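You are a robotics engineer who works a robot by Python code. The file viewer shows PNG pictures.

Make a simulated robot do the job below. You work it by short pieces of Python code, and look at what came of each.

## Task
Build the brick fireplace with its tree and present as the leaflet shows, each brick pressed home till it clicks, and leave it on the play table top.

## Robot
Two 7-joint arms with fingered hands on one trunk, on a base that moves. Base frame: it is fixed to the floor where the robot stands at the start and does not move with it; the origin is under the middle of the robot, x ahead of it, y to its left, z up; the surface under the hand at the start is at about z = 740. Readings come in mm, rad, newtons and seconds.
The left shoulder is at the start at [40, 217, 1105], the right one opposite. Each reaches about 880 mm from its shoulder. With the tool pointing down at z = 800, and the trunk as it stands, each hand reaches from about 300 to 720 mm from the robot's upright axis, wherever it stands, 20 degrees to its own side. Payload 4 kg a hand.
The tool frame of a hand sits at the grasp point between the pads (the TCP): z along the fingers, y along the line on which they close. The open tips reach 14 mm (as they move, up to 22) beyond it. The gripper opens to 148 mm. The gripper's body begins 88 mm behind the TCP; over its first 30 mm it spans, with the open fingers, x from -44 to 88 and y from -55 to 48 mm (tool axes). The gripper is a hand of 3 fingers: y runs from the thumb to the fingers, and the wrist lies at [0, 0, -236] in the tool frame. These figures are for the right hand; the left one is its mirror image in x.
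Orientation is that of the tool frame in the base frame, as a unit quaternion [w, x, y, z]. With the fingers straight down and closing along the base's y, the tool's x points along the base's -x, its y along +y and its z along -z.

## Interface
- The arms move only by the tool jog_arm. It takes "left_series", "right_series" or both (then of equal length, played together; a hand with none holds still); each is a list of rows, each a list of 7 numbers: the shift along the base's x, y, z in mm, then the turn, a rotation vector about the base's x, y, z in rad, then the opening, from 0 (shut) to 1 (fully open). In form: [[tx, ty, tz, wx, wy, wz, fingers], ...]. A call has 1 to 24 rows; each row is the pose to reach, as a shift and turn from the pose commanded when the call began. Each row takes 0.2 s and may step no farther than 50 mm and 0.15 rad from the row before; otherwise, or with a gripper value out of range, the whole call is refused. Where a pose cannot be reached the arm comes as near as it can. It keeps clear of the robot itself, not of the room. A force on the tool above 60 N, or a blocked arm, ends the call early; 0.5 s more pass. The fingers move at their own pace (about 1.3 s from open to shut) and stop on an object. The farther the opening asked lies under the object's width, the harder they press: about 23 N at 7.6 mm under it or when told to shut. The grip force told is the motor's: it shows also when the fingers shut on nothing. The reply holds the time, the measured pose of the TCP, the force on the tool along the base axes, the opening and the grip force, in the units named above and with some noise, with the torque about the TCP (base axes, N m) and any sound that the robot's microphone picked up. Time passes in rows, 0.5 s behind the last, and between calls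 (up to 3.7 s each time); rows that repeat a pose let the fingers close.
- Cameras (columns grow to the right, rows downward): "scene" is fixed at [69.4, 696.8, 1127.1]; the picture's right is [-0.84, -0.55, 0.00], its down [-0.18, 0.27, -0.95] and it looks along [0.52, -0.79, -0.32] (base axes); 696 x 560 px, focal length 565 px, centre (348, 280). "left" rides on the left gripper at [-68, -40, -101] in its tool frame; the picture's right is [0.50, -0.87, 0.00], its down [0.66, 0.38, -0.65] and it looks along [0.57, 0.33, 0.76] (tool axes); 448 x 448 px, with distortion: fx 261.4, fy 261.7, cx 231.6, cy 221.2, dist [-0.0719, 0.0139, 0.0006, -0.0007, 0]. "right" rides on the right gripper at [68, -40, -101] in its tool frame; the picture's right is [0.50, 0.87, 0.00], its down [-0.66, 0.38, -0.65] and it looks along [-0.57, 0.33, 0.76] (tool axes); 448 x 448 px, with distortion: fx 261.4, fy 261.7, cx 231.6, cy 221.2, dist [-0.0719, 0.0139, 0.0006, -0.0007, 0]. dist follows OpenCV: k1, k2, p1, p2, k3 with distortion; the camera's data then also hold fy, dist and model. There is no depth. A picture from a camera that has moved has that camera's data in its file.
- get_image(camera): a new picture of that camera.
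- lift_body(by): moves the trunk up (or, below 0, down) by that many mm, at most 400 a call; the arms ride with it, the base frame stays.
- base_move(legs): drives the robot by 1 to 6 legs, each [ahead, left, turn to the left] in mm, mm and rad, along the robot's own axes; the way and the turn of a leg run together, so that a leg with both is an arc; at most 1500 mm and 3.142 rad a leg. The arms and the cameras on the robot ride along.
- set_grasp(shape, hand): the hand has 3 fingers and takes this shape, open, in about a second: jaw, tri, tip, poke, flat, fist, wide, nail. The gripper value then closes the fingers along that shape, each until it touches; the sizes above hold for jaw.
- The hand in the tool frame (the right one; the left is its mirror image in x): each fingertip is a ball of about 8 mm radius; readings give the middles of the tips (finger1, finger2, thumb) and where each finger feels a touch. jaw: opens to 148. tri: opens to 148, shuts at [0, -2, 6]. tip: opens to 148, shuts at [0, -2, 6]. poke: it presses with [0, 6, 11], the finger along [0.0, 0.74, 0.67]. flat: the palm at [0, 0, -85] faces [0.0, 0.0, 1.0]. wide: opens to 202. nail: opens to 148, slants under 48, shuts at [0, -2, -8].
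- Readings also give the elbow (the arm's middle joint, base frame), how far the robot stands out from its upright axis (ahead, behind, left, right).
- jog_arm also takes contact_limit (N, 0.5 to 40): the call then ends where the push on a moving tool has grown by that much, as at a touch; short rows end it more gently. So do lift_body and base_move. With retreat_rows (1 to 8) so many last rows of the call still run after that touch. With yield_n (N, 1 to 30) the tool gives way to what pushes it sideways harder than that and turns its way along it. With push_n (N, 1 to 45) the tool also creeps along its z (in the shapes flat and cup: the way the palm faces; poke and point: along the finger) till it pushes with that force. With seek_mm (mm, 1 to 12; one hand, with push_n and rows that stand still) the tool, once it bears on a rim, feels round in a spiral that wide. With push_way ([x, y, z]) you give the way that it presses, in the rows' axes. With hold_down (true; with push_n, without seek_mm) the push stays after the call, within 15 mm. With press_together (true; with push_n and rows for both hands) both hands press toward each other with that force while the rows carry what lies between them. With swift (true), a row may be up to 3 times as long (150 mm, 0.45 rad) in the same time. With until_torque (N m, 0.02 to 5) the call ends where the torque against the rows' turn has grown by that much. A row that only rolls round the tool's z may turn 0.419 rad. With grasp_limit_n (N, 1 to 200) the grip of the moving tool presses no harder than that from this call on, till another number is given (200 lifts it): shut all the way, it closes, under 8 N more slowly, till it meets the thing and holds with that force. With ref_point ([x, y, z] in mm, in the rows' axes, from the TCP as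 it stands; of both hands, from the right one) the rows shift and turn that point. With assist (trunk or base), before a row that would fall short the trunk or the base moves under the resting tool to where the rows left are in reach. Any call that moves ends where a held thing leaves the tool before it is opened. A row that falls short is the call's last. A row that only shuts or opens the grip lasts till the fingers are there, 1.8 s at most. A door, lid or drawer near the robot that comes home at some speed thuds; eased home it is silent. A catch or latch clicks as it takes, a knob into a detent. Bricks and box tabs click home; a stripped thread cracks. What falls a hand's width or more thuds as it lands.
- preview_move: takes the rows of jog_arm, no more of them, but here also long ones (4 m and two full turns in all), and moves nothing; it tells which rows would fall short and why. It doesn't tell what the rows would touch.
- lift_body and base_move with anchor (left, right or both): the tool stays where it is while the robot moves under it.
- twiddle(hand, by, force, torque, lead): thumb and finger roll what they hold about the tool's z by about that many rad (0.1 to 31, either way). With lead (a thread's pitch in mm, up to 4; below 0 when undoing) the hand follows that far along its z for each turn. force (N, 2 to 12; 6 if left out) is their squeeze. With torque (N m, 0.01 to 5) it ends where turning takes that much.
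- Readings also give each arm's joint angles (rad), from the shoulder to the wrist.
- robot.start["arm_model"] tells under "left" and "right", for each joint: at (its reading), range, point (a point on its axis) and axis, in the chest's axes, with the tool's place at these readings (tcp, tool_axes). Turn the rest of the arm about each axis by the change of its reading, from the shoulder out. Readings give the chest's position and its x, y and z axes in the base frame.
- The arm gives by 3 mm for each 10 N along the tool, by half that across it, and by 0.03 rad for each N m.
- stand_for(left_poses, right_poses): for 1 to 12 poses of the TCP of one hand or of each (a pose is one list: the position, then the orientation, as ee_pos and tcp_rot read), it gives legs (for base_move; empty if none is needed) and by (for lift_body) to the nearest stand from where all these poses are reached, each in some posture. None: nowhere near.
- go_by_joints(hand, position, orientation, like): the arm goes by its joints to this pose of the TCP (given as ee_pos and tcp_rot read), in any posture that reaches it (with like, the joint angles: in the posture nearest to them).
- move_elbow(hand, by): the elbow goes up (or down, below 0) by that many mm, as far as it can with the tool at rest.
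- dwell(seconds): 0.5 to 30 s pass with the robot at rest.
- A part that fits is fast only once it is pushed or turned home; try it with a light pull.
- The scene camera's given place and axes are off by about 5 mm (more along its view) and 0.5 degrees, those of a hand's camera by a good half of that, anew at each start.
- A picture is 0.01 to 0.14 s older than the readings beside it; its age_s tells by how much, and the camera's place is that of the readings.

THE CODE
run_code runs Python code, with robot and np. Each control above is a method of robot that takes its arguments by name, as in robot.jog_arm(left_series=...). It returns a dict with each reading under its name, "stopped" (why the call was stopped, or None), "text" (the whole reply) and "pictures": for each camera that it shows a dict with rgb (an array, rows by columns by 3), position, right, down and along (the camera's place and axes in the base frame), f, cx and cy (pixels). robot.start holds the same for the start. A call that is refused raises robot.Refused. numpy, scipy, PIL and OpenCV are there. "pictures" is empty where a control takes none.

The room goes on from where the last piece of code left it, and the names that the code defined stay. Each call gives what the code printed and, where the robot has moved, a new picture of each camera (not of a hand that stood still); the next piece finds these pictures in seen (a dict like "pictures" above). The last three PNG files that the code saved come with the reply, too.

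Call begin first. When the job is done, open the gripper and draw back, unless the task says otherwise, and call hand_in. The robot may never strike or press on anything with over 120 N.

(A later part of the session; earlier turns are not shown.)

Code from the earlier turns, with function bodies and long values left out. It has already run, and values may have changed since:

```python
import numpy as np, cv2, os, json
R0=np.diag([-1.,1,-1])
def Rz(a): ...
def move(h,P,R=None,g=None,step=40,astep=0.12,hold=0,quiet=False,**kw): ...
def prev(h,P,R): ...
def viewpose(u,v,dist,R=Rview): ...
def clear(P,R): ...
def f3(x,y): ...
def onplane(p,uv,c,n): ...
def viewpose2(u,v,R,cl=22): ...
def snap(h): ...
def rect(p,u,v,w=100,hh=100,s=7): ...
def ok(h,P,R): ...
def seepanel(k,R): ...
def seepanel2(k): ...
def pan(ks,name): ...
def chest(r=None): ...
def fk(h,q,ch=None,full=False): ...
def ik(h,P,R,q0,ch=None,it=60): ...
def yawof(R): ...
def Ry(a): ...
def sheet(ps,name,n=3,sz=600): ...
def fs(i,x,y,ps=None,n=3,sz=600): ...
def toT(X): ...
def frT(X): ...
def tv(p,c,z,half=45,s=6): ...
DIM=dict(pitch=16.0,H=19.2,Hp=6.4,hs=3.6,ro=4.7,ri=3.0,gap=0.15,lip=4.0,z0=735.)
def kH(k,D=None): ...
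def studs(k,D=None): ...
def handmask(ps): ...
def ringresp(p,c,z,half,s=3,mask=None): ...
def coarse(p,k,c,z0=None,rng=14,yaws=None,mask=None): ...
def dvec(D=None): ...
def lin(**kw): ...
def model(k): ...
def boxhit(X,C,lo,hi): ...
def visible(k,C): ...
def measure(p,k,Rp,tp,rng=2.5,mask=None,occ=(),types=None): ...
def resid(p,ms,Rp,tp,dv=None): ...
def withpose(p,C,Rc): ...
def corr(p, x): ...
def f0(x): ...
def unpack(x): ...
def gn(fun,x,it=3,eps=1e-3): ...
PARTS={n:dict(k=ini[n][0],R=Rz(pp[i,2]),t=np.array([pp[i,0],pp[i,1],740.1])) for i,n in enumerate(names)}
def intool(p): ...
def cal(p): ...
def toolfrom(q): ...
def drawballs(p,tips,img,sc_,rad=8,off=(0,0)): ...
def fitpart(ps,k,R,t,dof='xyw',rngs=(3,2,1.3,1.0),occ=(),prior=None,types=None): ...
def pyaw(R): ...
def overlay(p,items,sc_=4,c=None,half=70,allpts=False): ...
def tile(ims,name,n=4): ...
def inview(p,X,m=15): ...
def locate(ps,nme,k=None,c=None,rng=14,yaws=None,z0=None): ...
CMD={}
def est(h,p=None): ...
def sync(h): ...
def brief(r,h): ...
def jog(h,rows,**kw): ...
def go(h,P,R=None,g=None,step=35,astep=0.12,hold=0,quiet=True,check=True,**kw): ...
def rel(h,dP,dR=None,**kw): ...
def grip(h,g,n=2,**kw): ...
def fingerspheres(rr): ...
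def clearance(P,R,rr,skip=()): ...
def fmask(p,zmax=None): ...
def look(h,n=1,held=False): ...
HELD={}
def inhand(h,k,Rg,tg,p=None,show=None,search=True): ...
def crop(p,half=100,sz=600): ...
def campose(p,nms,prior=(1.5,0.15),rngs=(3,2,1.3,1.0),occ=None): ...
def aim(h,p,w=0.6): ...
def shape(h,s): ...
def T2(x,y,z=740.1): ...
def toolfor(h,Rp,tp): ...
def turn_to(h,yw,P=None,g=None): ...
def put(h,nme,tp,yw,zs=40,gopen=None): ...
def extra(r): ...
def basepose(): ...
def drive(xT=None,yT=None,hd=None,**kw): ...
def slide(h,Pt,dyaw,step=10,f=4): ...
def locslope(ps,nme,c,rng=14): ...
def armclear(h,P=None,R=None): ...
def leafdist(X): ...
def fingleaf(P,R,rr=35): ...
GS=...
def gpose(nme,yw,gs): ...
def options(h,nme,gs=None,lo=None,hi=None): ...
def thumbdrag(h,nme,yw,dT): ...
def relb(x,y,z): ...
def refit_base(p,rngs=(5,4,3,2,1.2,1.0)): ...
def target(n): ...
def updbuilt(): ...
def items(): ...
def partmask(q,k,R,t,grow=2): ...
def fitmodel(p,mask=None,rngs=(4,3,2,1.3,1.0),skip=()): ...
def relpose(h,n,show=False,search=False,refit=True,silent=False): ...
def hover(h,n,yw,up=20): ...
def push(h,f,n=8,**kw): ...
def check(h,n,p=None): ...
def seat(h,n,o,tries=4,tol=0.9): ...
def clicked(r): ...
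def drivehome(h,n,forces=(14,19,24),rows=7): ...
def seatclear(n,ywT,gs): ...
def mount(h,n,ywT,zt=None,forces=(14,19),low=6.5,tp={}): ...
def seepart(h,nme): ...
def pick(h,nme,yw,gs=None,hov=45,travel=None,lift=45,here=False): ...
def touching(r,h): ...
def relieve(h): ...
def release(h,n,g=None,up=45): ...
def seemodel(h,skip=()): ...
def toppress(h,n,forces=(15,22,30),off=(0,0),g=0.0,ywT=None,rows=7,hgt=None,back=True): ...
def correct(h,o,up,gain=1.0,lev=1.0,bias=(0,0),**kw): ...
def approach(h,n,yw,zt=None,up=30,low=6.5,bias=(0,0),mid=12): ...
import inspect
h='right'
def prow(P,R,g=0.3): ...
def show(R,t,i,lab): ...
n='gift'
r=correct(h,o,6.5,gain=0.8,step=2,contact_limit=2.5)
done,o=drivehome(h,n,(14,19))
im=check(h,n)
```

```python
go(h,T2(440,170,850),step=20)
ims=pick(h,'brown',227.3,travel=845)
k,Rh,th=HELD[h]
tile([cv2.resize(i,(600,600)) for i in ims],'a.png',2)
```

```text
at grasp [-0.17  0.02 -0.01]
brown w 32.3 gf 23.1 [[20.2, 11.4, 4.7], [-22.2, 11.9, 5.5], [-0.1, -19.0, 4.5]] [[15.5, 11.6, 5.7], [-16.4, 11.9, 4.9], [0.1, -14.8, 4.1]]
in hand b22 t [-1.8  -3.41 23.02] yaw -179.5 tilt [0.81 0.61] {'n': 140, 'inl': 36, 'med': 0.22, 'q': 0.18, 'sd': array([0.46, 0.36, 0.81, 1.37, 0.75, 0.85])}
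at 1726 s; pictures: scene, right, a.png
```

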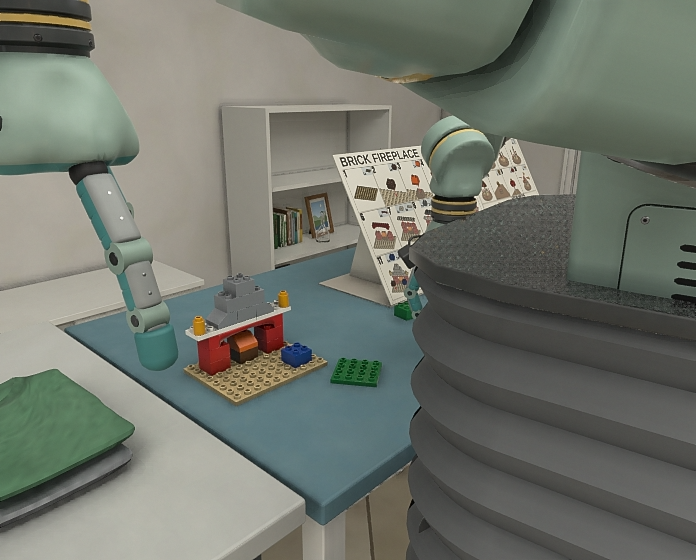

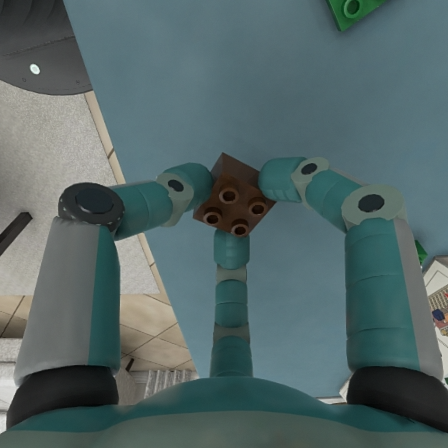

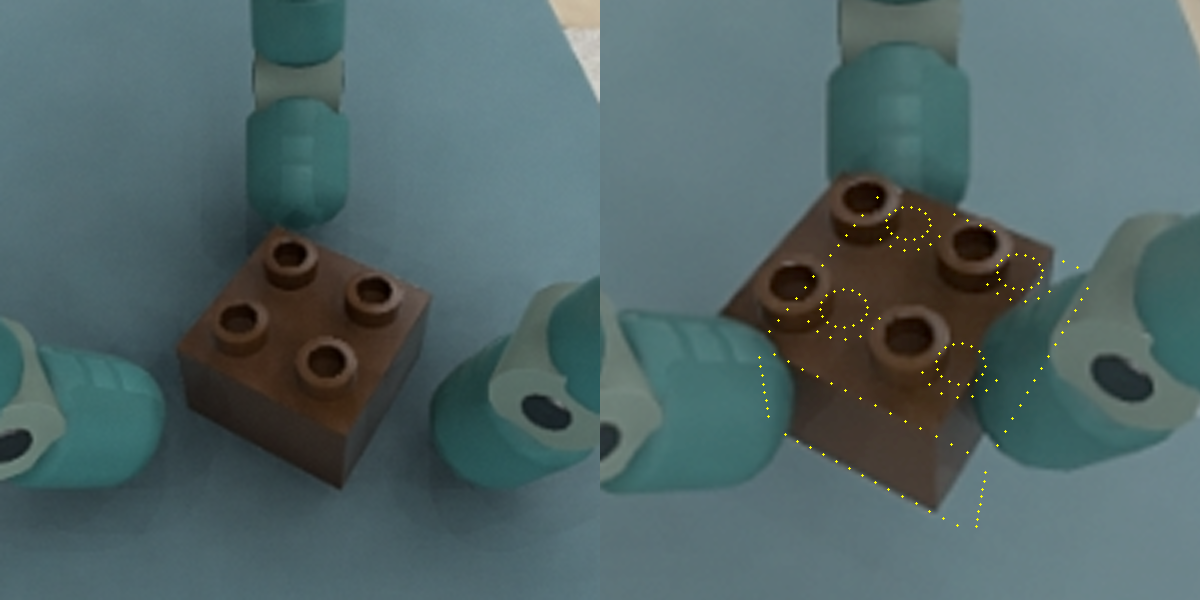

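```python
k,Rh,th=HELD[h]
im=inhand(h,k,R0.T@Rz(180),np.array([-0.6,1.6,20.0]))
assert abs(HELD[h][2][1]-1.6)<2
n='trunk'; yw=pyaw(PARTS['base']['R'])+360
go(h,[*CMD[h][0][:2],830],step=15)
turn_to(h,yw,T2(430,250,840)); go(h,T2(465,315,830),hold=3)
o=relpose(h,n); assert o['ok']
r=correct(h,o,28,step=12,bias=(0,-5),contact_limit=3); o=relpose(h,n); assert o['ok'] and not r['stopped']
r=correct(h,o,12,step=5,contact_limit=2.5); o=relpose(h,n); assert o['ok'] and not r['stopped']
r=correct(h,o,6.5,gain=0.7,step=2,contact_limit=2.5); o=relpose(h,n); assert o['ok'] and not r['stopped']
o=seat(h,n,o); o=relpose(h,n,True)
tile([cv2.resize(im,(720,720)),o['im']],'a.png',2)
```

```text
in hand b22 t [-0.34  1.23 19.52] yaw 179.5 tilt [-1.87 -0.14] {'n': 149, 'inl': 143, 'med': 0.1, 'q': 0.83, 'sd': array([0.24, 0.15, 0.37, 0.45, 0.43, 0.34])}
  trunk off [ -1.1  -24.21  61.23] yaw -0.3 tilt [-0.72  0.01] | hand [-0.36  1.76 19.79] q 0.81 | model q 0.77 531 moved [-0.36  0.32  0.09]
  trunk off [-0.73 -5.63 27.97] yaw 0.3 tilt [ 0.08 -0.04] | hand [-0.41  1.97 19.95] q 0.81 | model q 0.9 527 moved [-0.41  0.07 -0.11]
  trunk off [ 0.24  0.39 11.12] yaw -0.4 tilt [ 0.23 -0.09] | hand [-0.36  1.88 19.92] q 0.84 | model q 0.89 561 moved [ 0.03 -0.76 -0.02]
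  trunk off [-0.01  0.15  7.73] yaw 0.2 tilt [ 0.22 -0.14] | hand [-0.35  1.93 19.88] q 0.82 | model q 0.91 560 moved [ 1.3   1.06 -0.01]
r t=1739 P [538.1 221.4 769.7] yaw -100.6 [-0.03 -0.32] F [-0.2, 0.7, 0.4] w 30.5 gf 23.2 ["stopped in row 12 (right hand): the force on the tool changed by as much as was asked; the commanded pose now lies on the row's line, as far along as the tool got"]
  trunk off [0.33 0.28 3.01] yaw 0.1 tilt [ 0.24 -0.03] | hand [-0.25  1.97 19.83] q 0.81 | model q 0.91 560 moved [-0.42  0.19  0.19]
  trunk off [0.32 0.28 3.03] yaw 0.1 tilt [ 0.25 -0.06] | hand [-0.25  1.97 19.82] q 0.81 | model q 0.91 560 moved [ 0.   -0.01 -0.  ]
at 1739 s; pictures: scene, right, a.png
```

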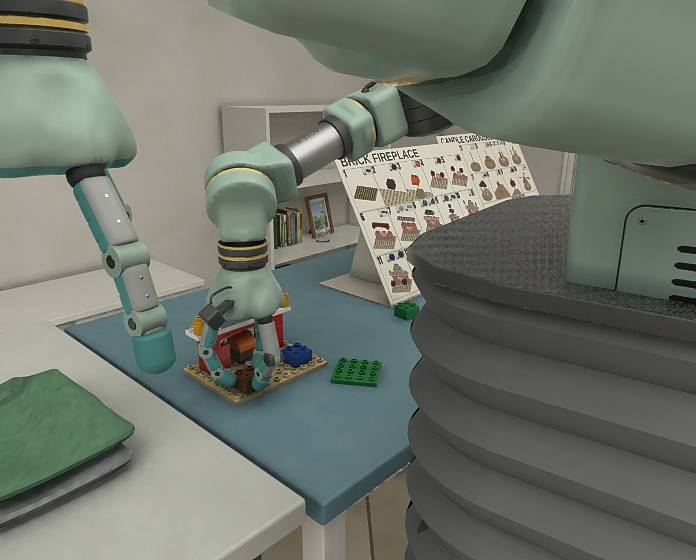

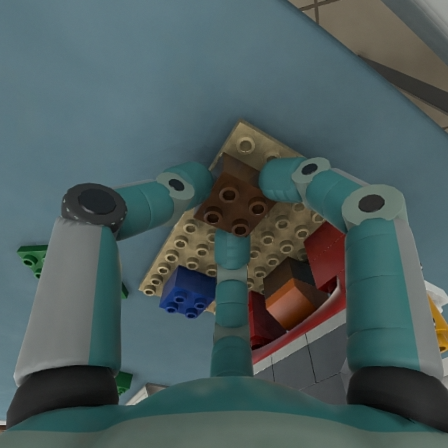

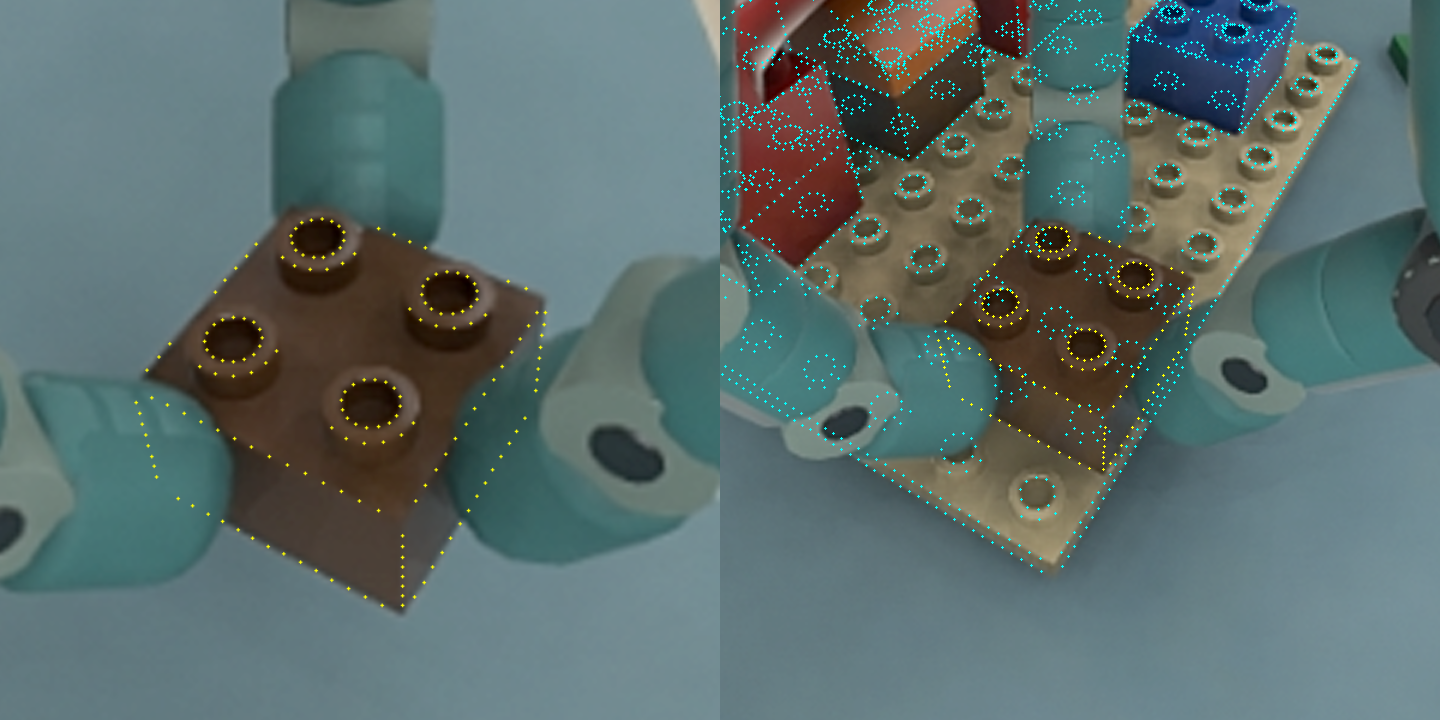

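```python
done,o=drivehome(h,n,(14,19)); print(done); ims=[cv2.resize(o['im'],(600,600))]
if done:
    release(h,n,0.32,up=32)
    rel(h,PARTS['base']['R']@[0,-15,20],step=10,hold=3,contact_limit=3)
    ims.append(check(h,n))
tile(ims,'a.png',2)
```

```text
r t=1741 P [537.9 220.2 766.7] yaw -100.6 [ 0.12 -0.5 ] F [-1.19, 0.5, 10.0] w 31.0 gf 23.1 ['heard: click']
    [[14.8, 12.6, 5.3], [-15.7, 12.0, 4.7], [0.0, -13.8, 4.9]] [-0.05, 0.0, -0.03]
  trunk off [ 0.48  0.43 -0.52] yaw 0.1 tilt [-0.23 -0.02] | hand [-0.37  1.82 18.91] q 0.81 | model q 0.89 575 moved [ 0.22 -0.22 -0.02]
True
  check trunk [ 0.52  0.45 -0.9 ] yaw -0.1 tilt [-0.09 -0.17] q 0.79 [0.25 0.43 0.83 0.8  0.64 0.38] model q 0.76 moved [ 0.51  1.02 -0.17]
at 1754 s; pictures: scene, right, a.png
```

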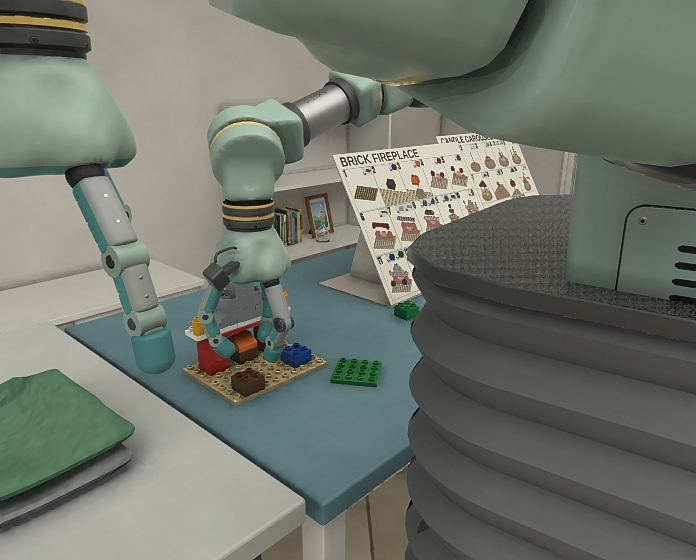

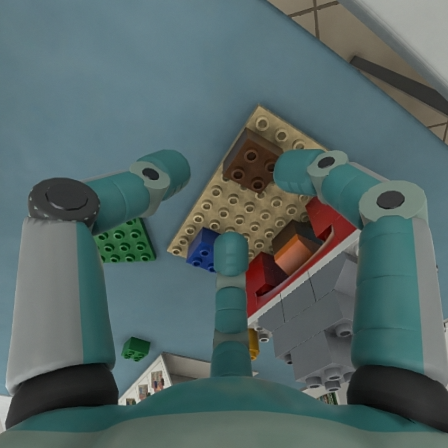

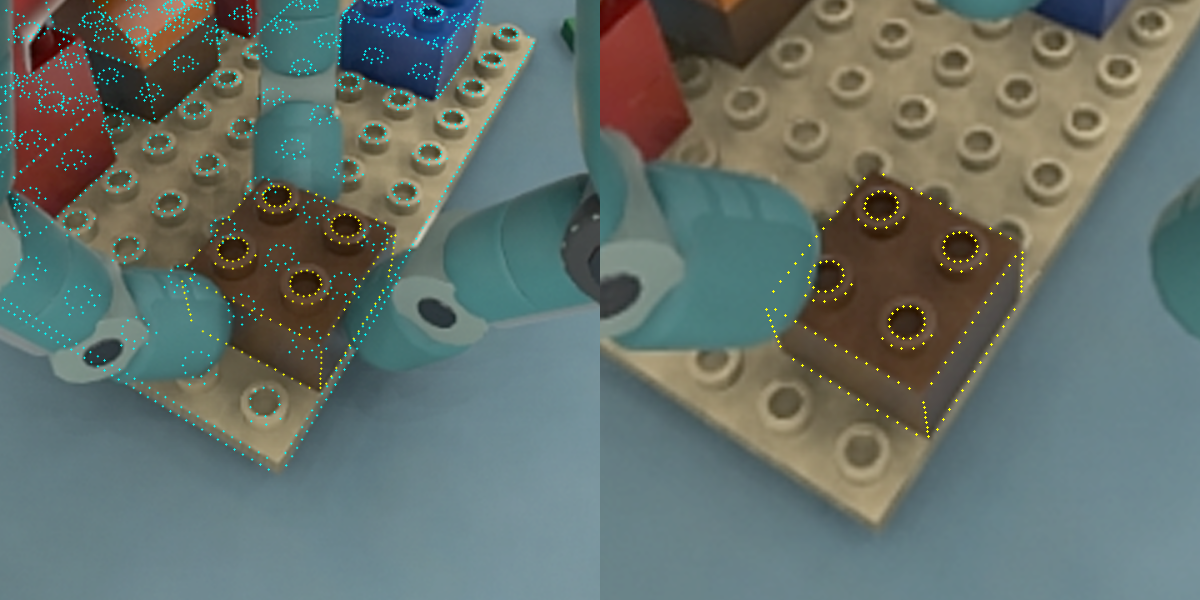

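```python
go(h,T2(430,270,850),step=20)
shape(h,'nail')
ims=[]
for g in (0.6,0.52,0.46,0.42,0.38,0.33):
    r=grip(h,g,3); print(g,r[h+'_grip_width'],r[h+'_fingertips']); ims.append(cv2.resize(crop(look(h),140),(450,450)))
tile(ims,'a.png',3)
gs44=dict(shape='nail',y=-4,z=8,g=0.6,f=10)
options(h,'green44',dict(gs44,shape='jaw',z=15),hi=280)
```

```text
0.6 88.8 [[45.6, 25.9, 6.4], [-44.9, 25.8, 6.3], [0.3, -52.6, 6.5]]
0.52 76.1 [[39.4, 23.2, 6.3], [-40.0, 22.6, 6.3], [0.7, -46.3, 6.5]]
0.46 68.0 [[27.5, 15.0, 3.1], [-26.0, 14.2, 2.0], [-0.3, -34.2, 3.8]]
0.42 60.9 [[33.0, 19.5, -0.3], [-33.0, 19.4, -0.3], [0.1, -39.2, 0.6]]
0.38 55.5 [[30.1, 18.0, -2.5], [-30.3, 17.5, -2.7], [-0.9, -36.7, -2.7]]
0.33 48.7 [[28.1, 16.0, -8.2], [-27.3, 16.1, -8.2], [-0.3, -32.3, -7.8]]
  yaw 23.7 (rel 26) (16.9, 'base') leaf 204 (243, 4)
  yaw 113.7 (rel 116) (-1.0, 'base') leaf 207 (189, 4)
  yaw 203.7 (rel 206) (2.9, 'base') leaf 225 (239, 0)
at 1764 s; pictures: scene, right, a.png
```

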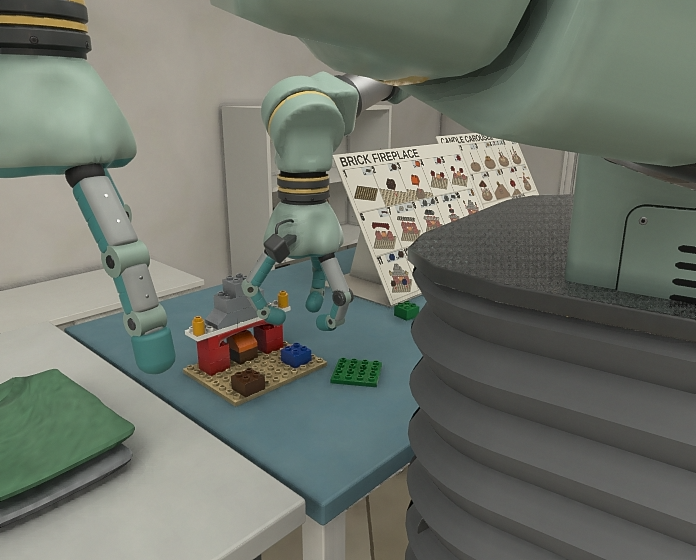

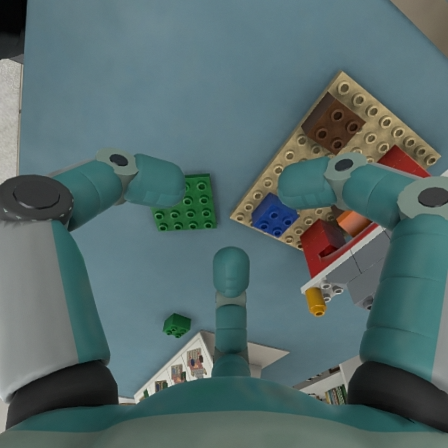

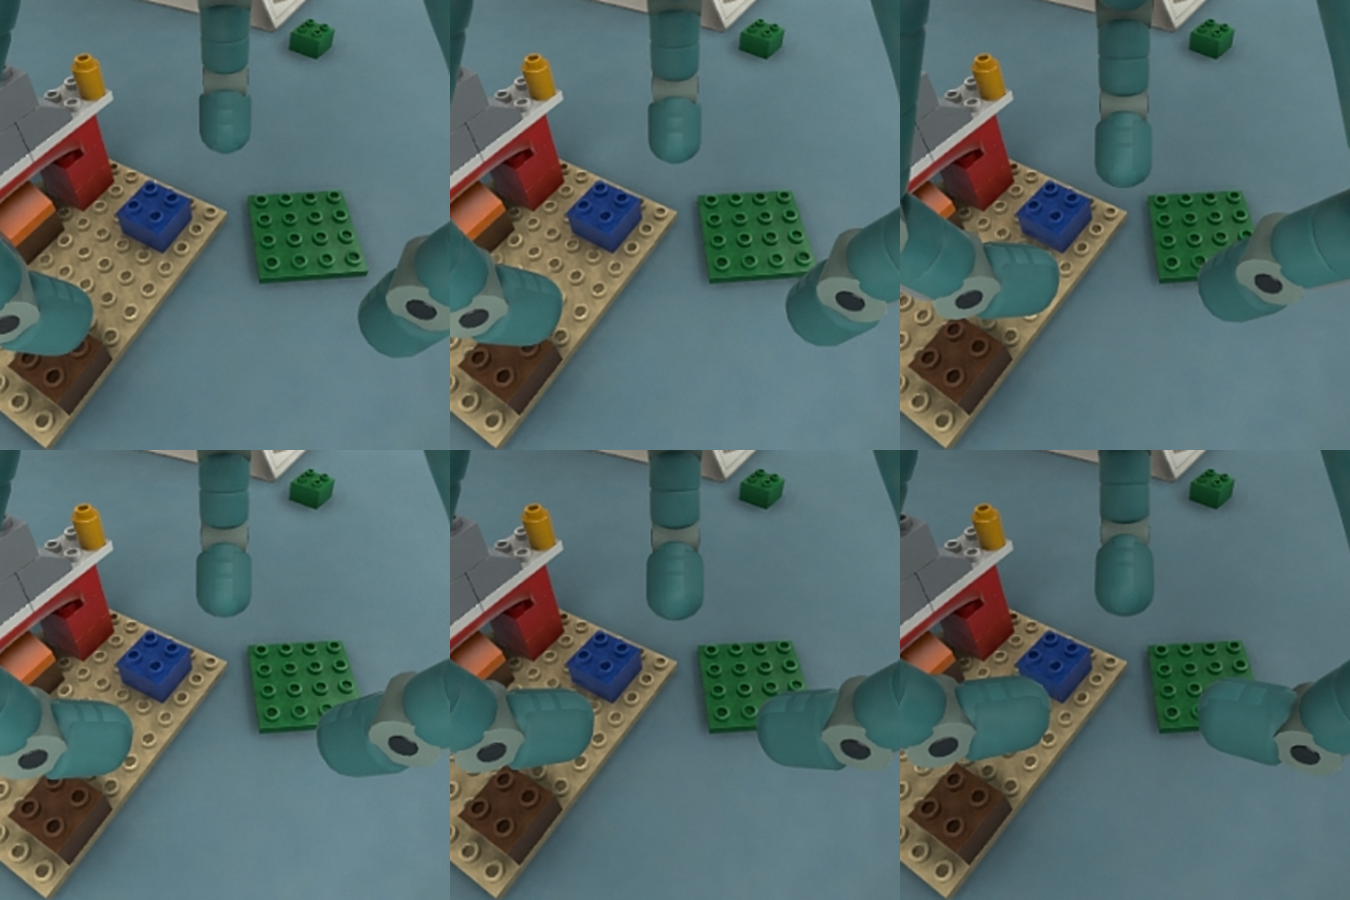

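```python
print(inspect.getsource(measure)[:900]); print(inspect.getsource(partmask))
go(h,T2(440,80,860))
p=look(h,2); im0=locate([cal(p)],'green',rng=7,yaws=72.4+np.arange(-6,7,1.5))
P,R=gpose('green',252.4,GS['b22']); print(armclear(h,P,R),fingleaf(P,R))
ims=pick(h,'green',252.4,dict(y=-1),travel=850)
tile([cv2.resize(i,(600,600)) for i in ims],'a.png',2)
```

```text
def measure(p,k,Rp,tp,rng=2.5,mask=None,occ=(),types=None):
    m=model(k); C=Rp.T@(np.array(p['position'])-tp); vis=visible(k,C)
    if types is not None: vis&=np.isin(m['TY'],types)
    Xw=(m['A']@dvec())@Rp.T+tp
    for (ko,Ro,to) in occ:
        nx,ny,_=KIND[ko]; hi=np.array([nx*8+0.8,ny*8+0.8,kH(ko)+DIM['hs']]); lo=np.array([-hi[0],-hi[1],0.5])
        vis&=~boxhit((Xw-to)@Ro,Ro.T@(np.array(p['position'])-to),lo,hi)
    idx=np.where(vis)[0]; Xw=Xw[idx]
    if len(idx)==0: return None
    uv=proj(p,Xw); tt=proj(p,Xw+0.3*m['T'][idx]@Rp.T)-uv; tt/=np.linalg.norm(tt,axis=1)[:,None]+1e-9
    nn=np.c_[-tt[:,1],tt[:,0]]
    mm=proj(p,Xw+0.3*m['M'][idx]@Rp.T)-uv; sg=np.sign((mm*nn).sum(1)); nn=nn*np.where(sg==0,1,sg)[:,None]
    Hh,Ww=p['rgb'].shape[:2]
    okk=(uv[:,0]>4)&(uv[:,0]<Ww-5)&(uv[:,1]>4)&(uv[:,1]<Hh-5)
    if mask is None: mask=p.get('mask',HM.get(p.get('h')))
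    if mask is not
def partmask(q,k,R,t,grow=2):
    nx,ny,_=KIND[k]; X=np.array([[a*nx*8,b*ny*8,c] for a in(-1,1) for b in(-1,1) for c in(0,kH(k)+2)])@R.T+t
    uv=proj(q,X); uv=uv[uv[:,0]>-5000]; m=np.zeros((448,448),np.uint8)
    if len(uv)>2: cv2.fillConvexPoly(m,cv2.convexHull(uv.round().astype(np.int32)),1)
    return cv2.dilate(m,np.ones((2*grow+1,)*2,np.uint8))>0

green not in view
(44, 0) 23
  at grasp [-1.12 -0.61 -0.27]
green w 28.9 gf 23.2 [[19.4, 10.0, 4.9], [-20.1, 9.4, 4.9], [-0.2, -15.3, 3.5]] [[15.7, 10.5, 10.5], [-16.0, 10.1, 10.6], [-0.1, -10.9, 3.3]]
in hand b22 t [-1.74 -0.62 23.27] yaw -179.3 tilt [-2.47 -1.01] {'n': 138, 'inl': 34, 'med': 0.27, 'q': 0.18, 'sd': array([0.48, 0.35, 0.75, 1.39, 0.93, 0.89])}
at 1780 s; pictures: scene, right, a.png
```

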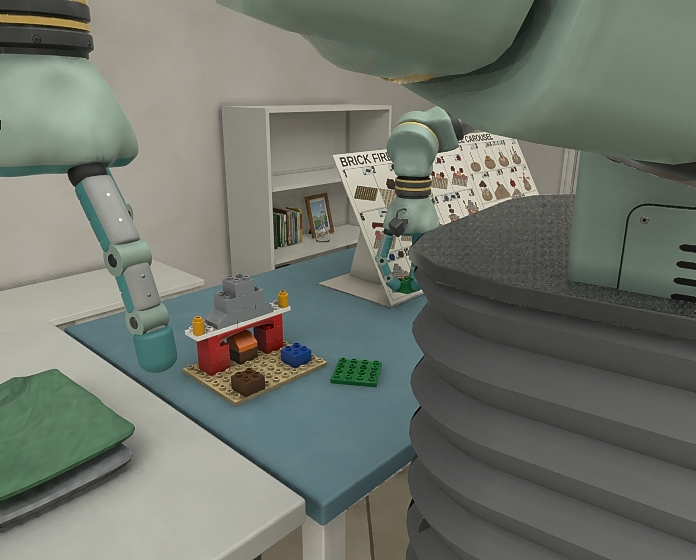

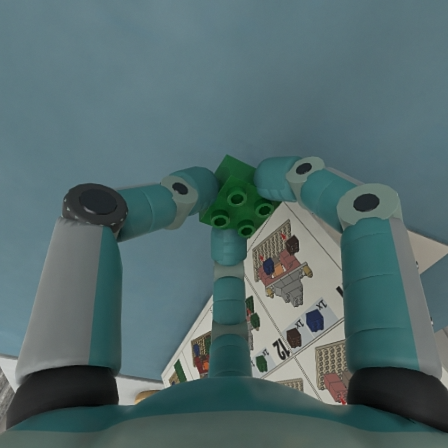

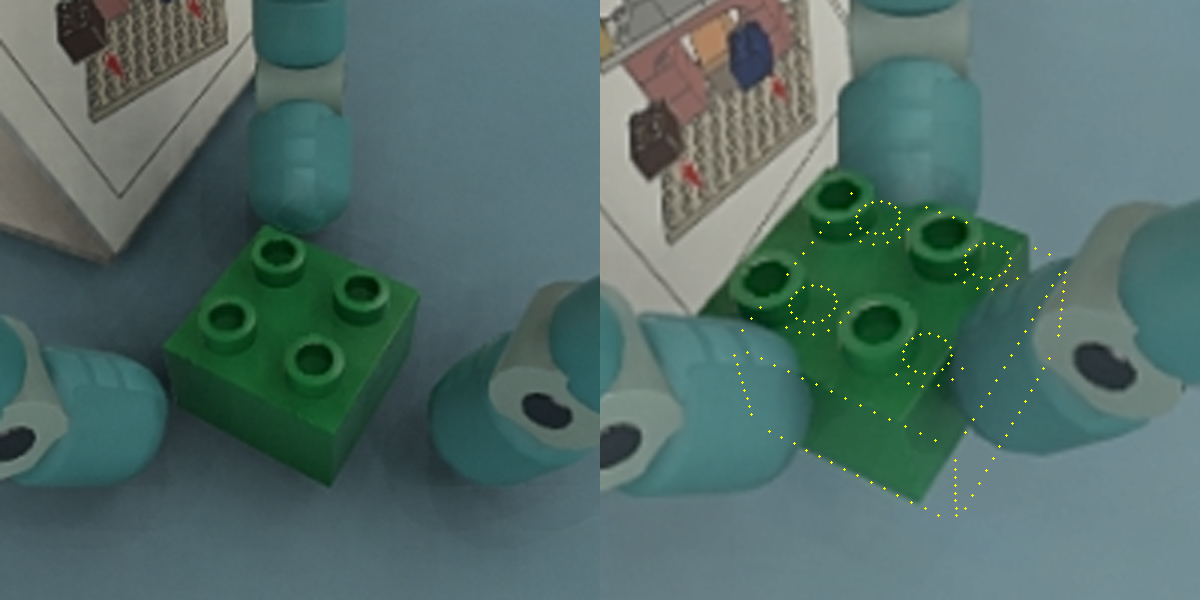

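```python
k,Rh,th=HELD[h]
im=inhand(h,k,R0.T@Rz(180),np.array([-0.2,5.0,19.8]))
def relpose2(h,show=False):
    p=look(h,2,True); k,Rh,th=HELD[h]; qt=intool(p)
    Rh,th,ih=fitpart([qt],k,Rh,th,'all',rngs=(3,2.5,2,1.5,1.2,1.0),prior=[3,3,1.5,4,4,6])
    if ih['q']>0.4: HELD[h]=(k,Rh,th)
    else: k,Rh,th=HELD[h]
    q=dict(cal(p)); q['mask']=p['mask']|fmask(p)|partmask(qt,k,Rh,th); b=PARTS['green44']
    Rb,tb,info=fitpart([q],'p44',b['R'],b['t'],'all',rngs=(4,3,2,1.3,1.0),prior=[20,20,1.0,0.15,0.15,5])
    mv=tb-b['t']
    if info['q']>0.5: b.update(R=Rz(pyaw(Rb)),t=np.r_[tb[:2],DIM['z0']])
    P,R=toolfrom(q); Rp=R@Rh; tp=P+R@th; tt=tb+Rb@[0,0,6.35]
    dy=(pyaw(Rp)-pyaw(Rb)+45)%90-45; zp=Rb.T@Rp[:,2]; e=Rb.T@(tp-tt)
    out=dict(e=e,dyaw=dy,tilt=np.degrees([-zp[1],zp[0]]),q=q,P=P,R=R,Rp=Rp,tp=tp,Rt=Rz(pyaw(Rp)-dy),tt=tt,ok=info['q']>0.5 and ih['q']>0.4)
    print('  on plate off',e,'yaw %.1f'%dy,'tilt',out['tilt'],'| hand',th,'q',ih['q'],'| plate q',info['q'],info['n'],'moved',mv,info['sd'][:3])
    if show: out['im']=overlay(q,[(k,Rp,tp),('p44',Rb,tb)],3,c=(231,190),half=120)
    return out
go(h,[*CMD[h][0][:2],815],step=15); go(h,T2(450,20,830))
tb=PARTS['green44']['t']; turn_to(h,203.7,[tb[0],tb[1],820]); rel(h,[0,0,0],hold=2)
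o=relpose2(h,True)
tile([cv2.resize(im,(720,720)),o['im']],'a.png',2)
```

```text
in hand b22 t [-0.18  3.29 20.08] yaw 179.2 tilt [-6.6  -0.54] {'n': 144, 'inl': 124, 'med': 0.11, 'q': 0.76, 'sd': array([0.27, 0.18, 0.41, 0.46, 0.5 , 0.38])}
  on plate off [-1.17 -5.96 53.37] yaw -0.4 tilt [4.69 0.71] | hand [ 0.06  3.58 20.26] q 0.77 | plate q 0.83 372 moved [-1.45  1.08  0.78] [0.08 0.1  0.3 ]
at 1786 s; pictures: scene, right, a.png
```

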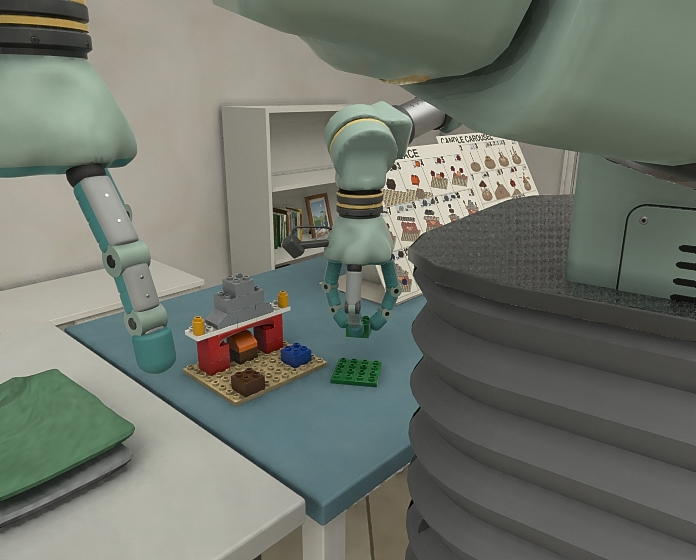

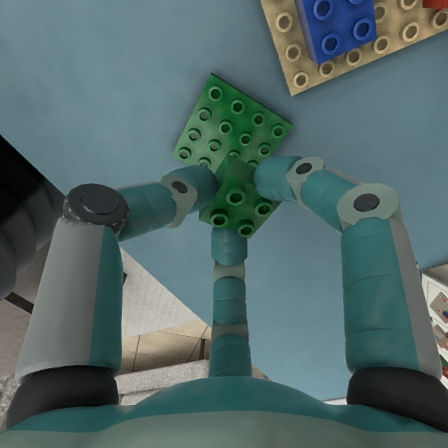

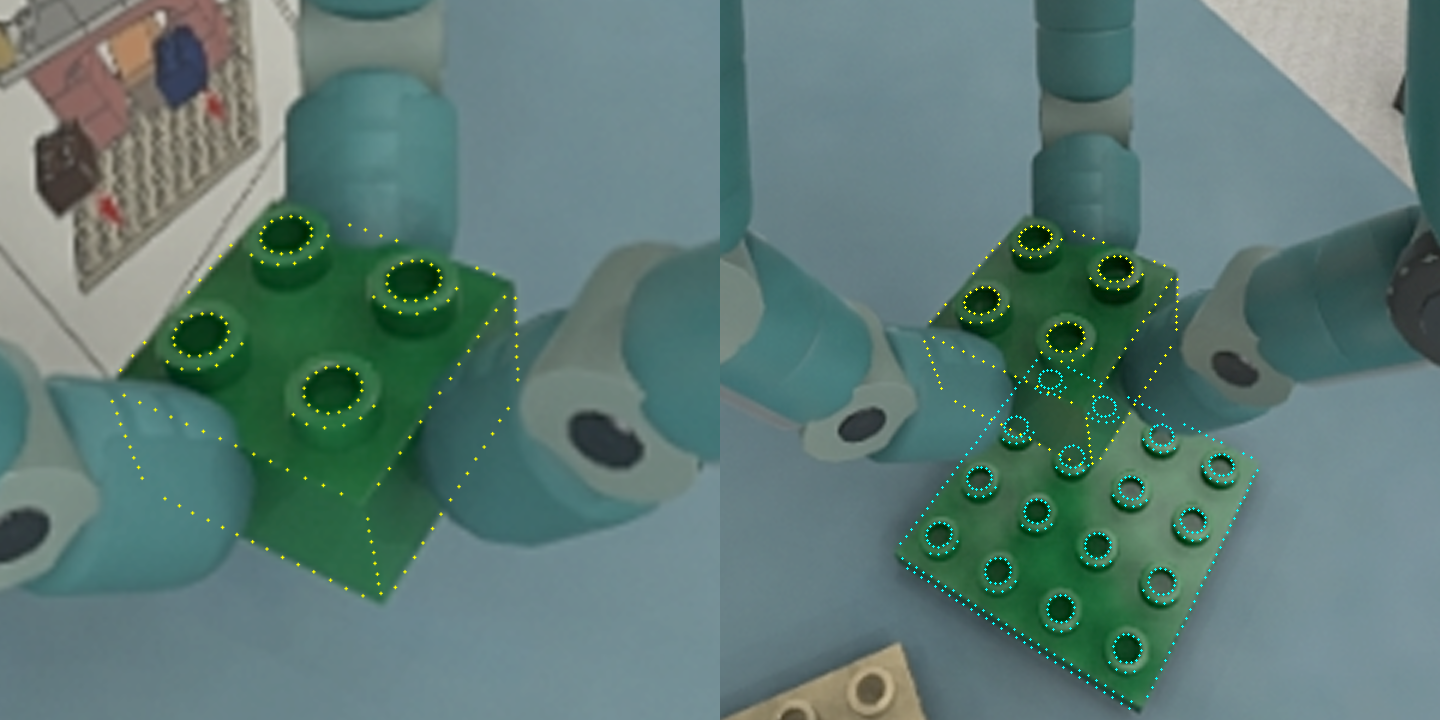

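```python
r=correct(h,o,22,step=10,contact_limit=3); o=relpose2(h); assert o['ok'] and not r['stopped']
r=correct(h,o,11,step=5,contact_limit=2.5); o=relpose2(h); assert o['ok'] and not r['stopped']
r=correct(h,o,6.5,gain=0.7,step=2,contact_limit=2.5); o=relpose2(h,True); ims=[o['im']]; assert o['ok'] and not r['stopped']
r=correct(h,o,-1,gain=0.6,step=0.6,contact_limit=3); o=relpose2(h,True); ims.append(o['im'])
tile(ims,'a.png',2)
```

```text
on plate off [ 1.44 -0.49 21.31] yaw -0.0 tilt [-0.21  0.02] | hand [ 0.15  3.56 20.13] q 0.76 | plate q 0.72 205 moved [-0.89 -0.66 -0.16] [0.1  0.17 0.42]
  on plate off [ 0.22  0.27 11.3 ] yaw -0.2 tilt [-0.08 -0.09] | hand [ 0.14  3.53 20.17] q 0.79 | plate q 0.72 166 moved [ 0.13  1.02 -0.19] [0.1  0.2  0.48]
  on plate off [-1.28 -0.16  6.82] yaw -0.1 tilt [-0.46  0.07] | hand [ 0.06  3.63 20.26] q 0.79 | plate q 0.69 166 moved [ 0.33 -1.03  0.21] [0.1  0.2  0.48]
r t=1792 P [448.9 103.3 771.6] yaw -155.9 [-3.68 -1.96] F [-0.4, 0.2, 0.2] w 27.7 gf 22.6 ["stopped in row 7 (right hand): the force on the tool changed by as much as was asked; the commanded pose now lies on the row's line, as far along as the tool got"]
  on plate off [-1.15  1.05  4.82] yaw -0.1 tilt [-0.07  0.33] | hand [ 0.01  3.63 20.31] q 0.78 | plate q 0.63 158 moved [-0.47  2.42  0.11] [0.12 0.22 0.55]
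at 1793 s; pictures: scene, right, a.png
```

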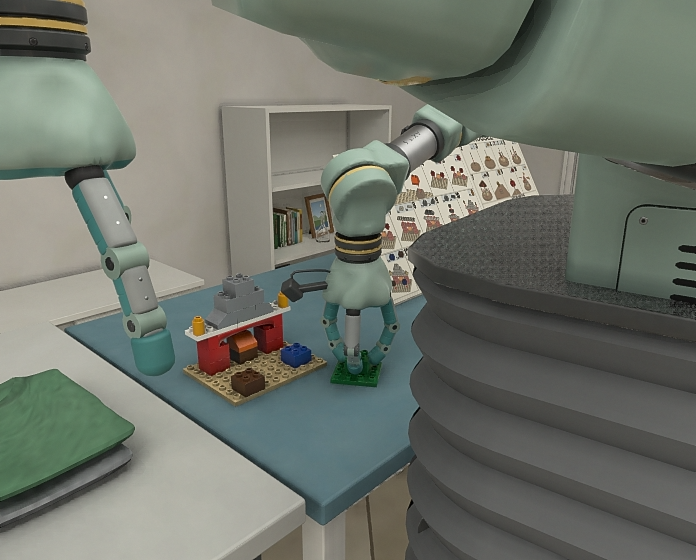

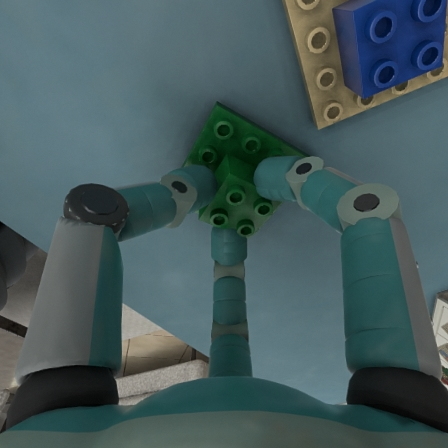

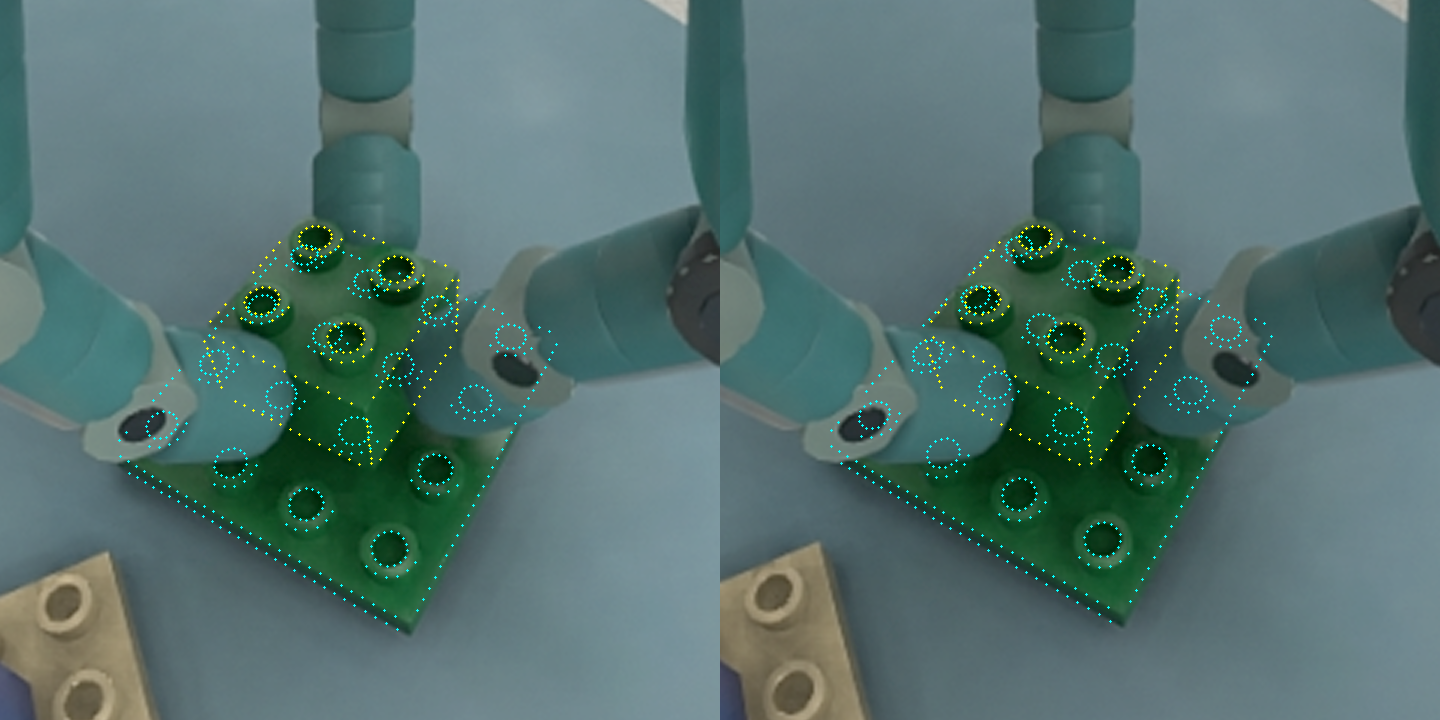

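```python
for i in range(3):
    o['tt']=o['tt']+PARTS['green44']['R']@[0.2,0.1,0]
    r=correct(h,o,6.5,gain=0.8,step=2); o=relpose2(h); assert o['ok']
    o['tt']=o['tt']+PARTS['green44']['R']@[0.2,0.1,0]
    r=correct(h,o,-1,gain=0.6,step=0.6,contact_limit=3); o=relpose2(h,True)
    if np.hypot(*o['e'][:2])<0.75 or o['e'][2]<3.7: break
tile([o['im']],'a.png',2)
```

```text
on plate off [0.21 0.38 5.51] yaw 0.3 tilt [ 0.11 -0.23] | hand [ 0.05  3.54 20.24] q 0.78 | plate q 0.64 158 moved [ 0.49 -2.72 -0.58] [0.12 0.22 0.55]
r t=1796 P [449.9 101.2 771. ] yaw -155.4 [-3.49 -2.29] F [0.0, 0.3, -0.7] w 28.0 gf 22.9 ["stopped in row 7 (right hand): the force on the tool changed by as much as was asked; the commanded pose now lies on the row's line, as far along as the tool got"]
  on plate off [ 0.61 -0.05  4.78] yaw 0.2 tilt [ 0.02 -0.13] | hand [ 0.    3.6  20.28] q 0.78 | plate q 0.62 156 moved [-0.49  0.5   0.07] [0.13 0.22 0.56]
at 1796 s; pictures: scene, a.png
```

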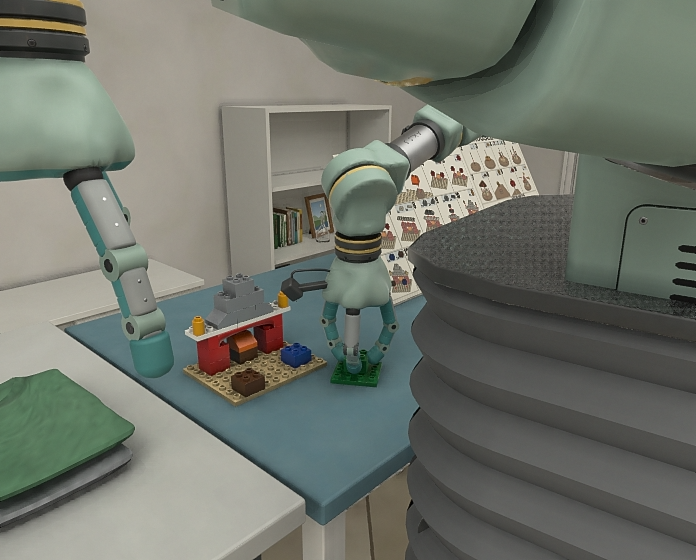

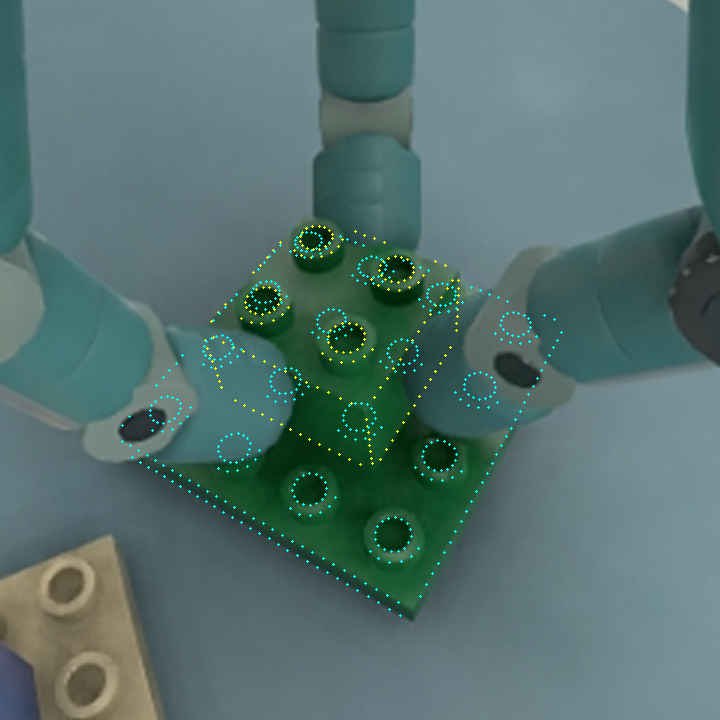

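```python
ims=[]
r=push(h,6,6,push_way=[0,0,-1]); o=relpose2(h,True); ims.append(o['im'])
if not clicked(r) and o['e'][2]<4.2:
    r=push(h,14,7,push_way=[0,0,-1]); o=relpose2(h,True); ims.append(o['im'])
tile(ims,'a.png',2)
```

```text
r t=1797 P [450.2 101.4 769.5] yaw -155.4 [-3.69 -2.45] F [-0.59, -0.97, 5.48] w 28.4 gf 22.6 []
    [[15.3, 10.2, 10.2], [-15.6, 9.9, 10.1], [-0.6, -10.8, 4.2]] [-0.09, 0.06, 0.04]
  on plate off [ 1.16 -0.48  3.94] yaw 0.4 tilt [-0.1   0.44] | hand [-0.09  3.56 20.08] q 0.77 | plate q 0.62 154 moved [-0.1   0.19 -0.13] [0.14 0.21 0.53]
r t=1799 P [451.7 101.6 768.6] yaw -155.4 [-3.78 -2.58] F [-1.55, -1.05, 11.32] w 30.0 gf 22.8 []
    [[16.0, 10.4, 7.1], [-16.4, 8.7, 9.1], [-0.2, -10.6, 3.7]] [-0.23, 0.01, -0.04]
  on plate off [ 1.29 -0.47  4.09] yaw -0.3 tilt [0.32 0.55] | hand [-0.43  4.01 18.43] q 0.79 | plate q 0.61 147 moved [ 1.02 -0.21 -0.56] [0.15 0.23 0.56]
at 1799 s; pictures: scene, a.png
```

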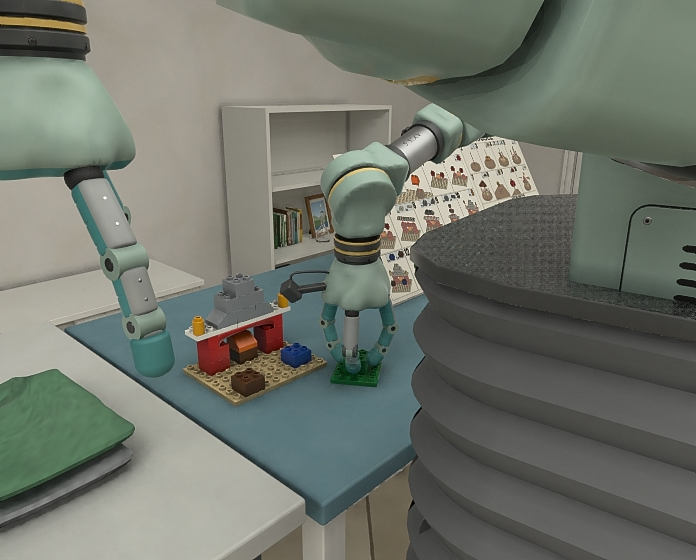

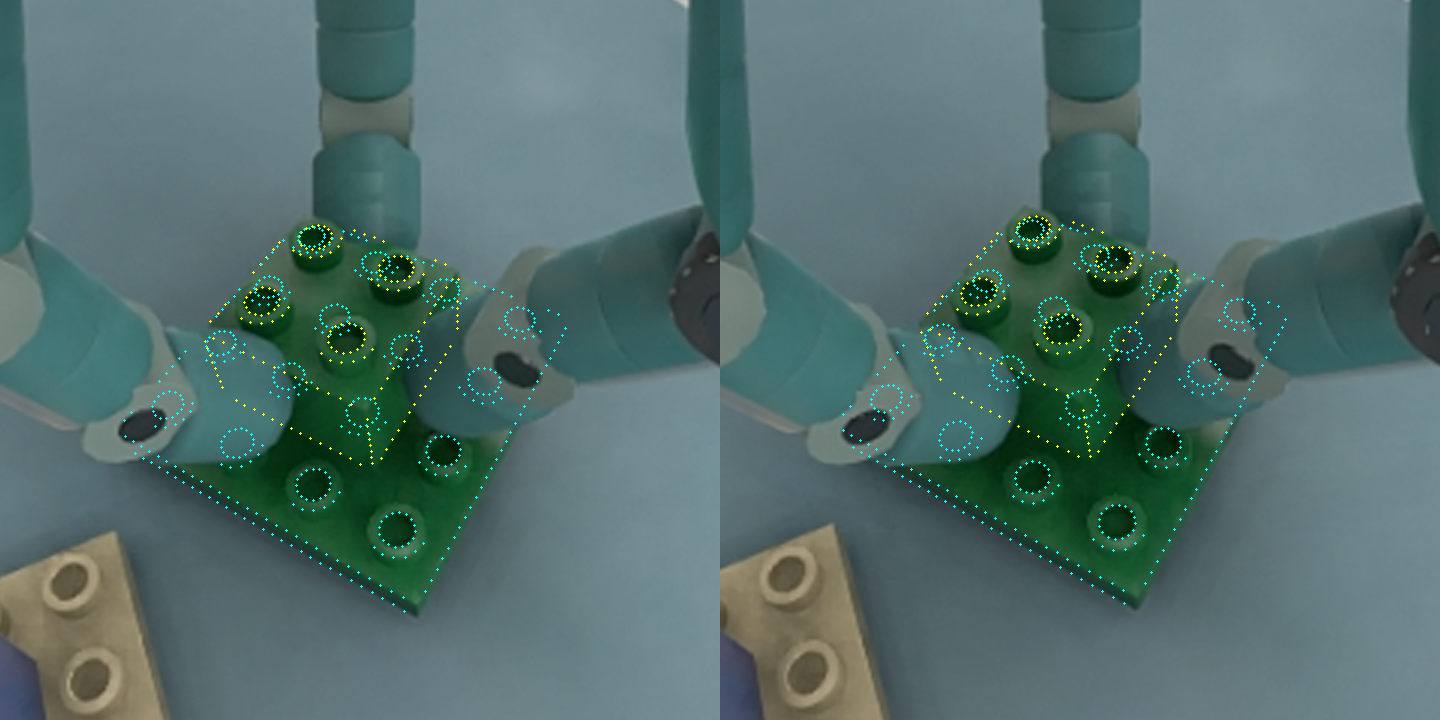

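```python
relieve(h); o=relpose2(h)
for i in range(4):
    r=correct(h,o,7,gain=0.8,step=2); o=relpose2(h); assert o['ok']
    r=correct(h,o,-1,gain=0.6,step=0.6,contact_limit=3); o=relpose2(h,True)
    if np.hypot(*o['e'][:2])<0.55 or o['e'][2]<3.6: break
tile([o['im']],'a.png',2)
```

```text
on plate off [ 0.5  -0.17  4.21] yaw 1.0 tilt [-0.53  0.69] | hand [ 0.07  4.57 18.66] q 0.79 | plate q 0.59 150 moved [-1.84  0.4  -0.07] [0.14 0.23 0.55]
  on plate off [ 0.66 -3.16  6.56] yaw -0.6 tilt [ 0.34 -0.3 ] | hand [ 0.03  4.49 18.56] q 0.79 | plate q 0.12 163 moved [0.86 0.24 0.03] [0.23 0.34 0.94]
Traceback (most recent call last):
  File "code170", line 3, in <module>
    r=correct(h,o,7,gain=0.8,step=2); o=relpose2(h); assert o['ok']
                                                            ~^^^^^^
AssertionError
at 1803 s; pictures: scene
```

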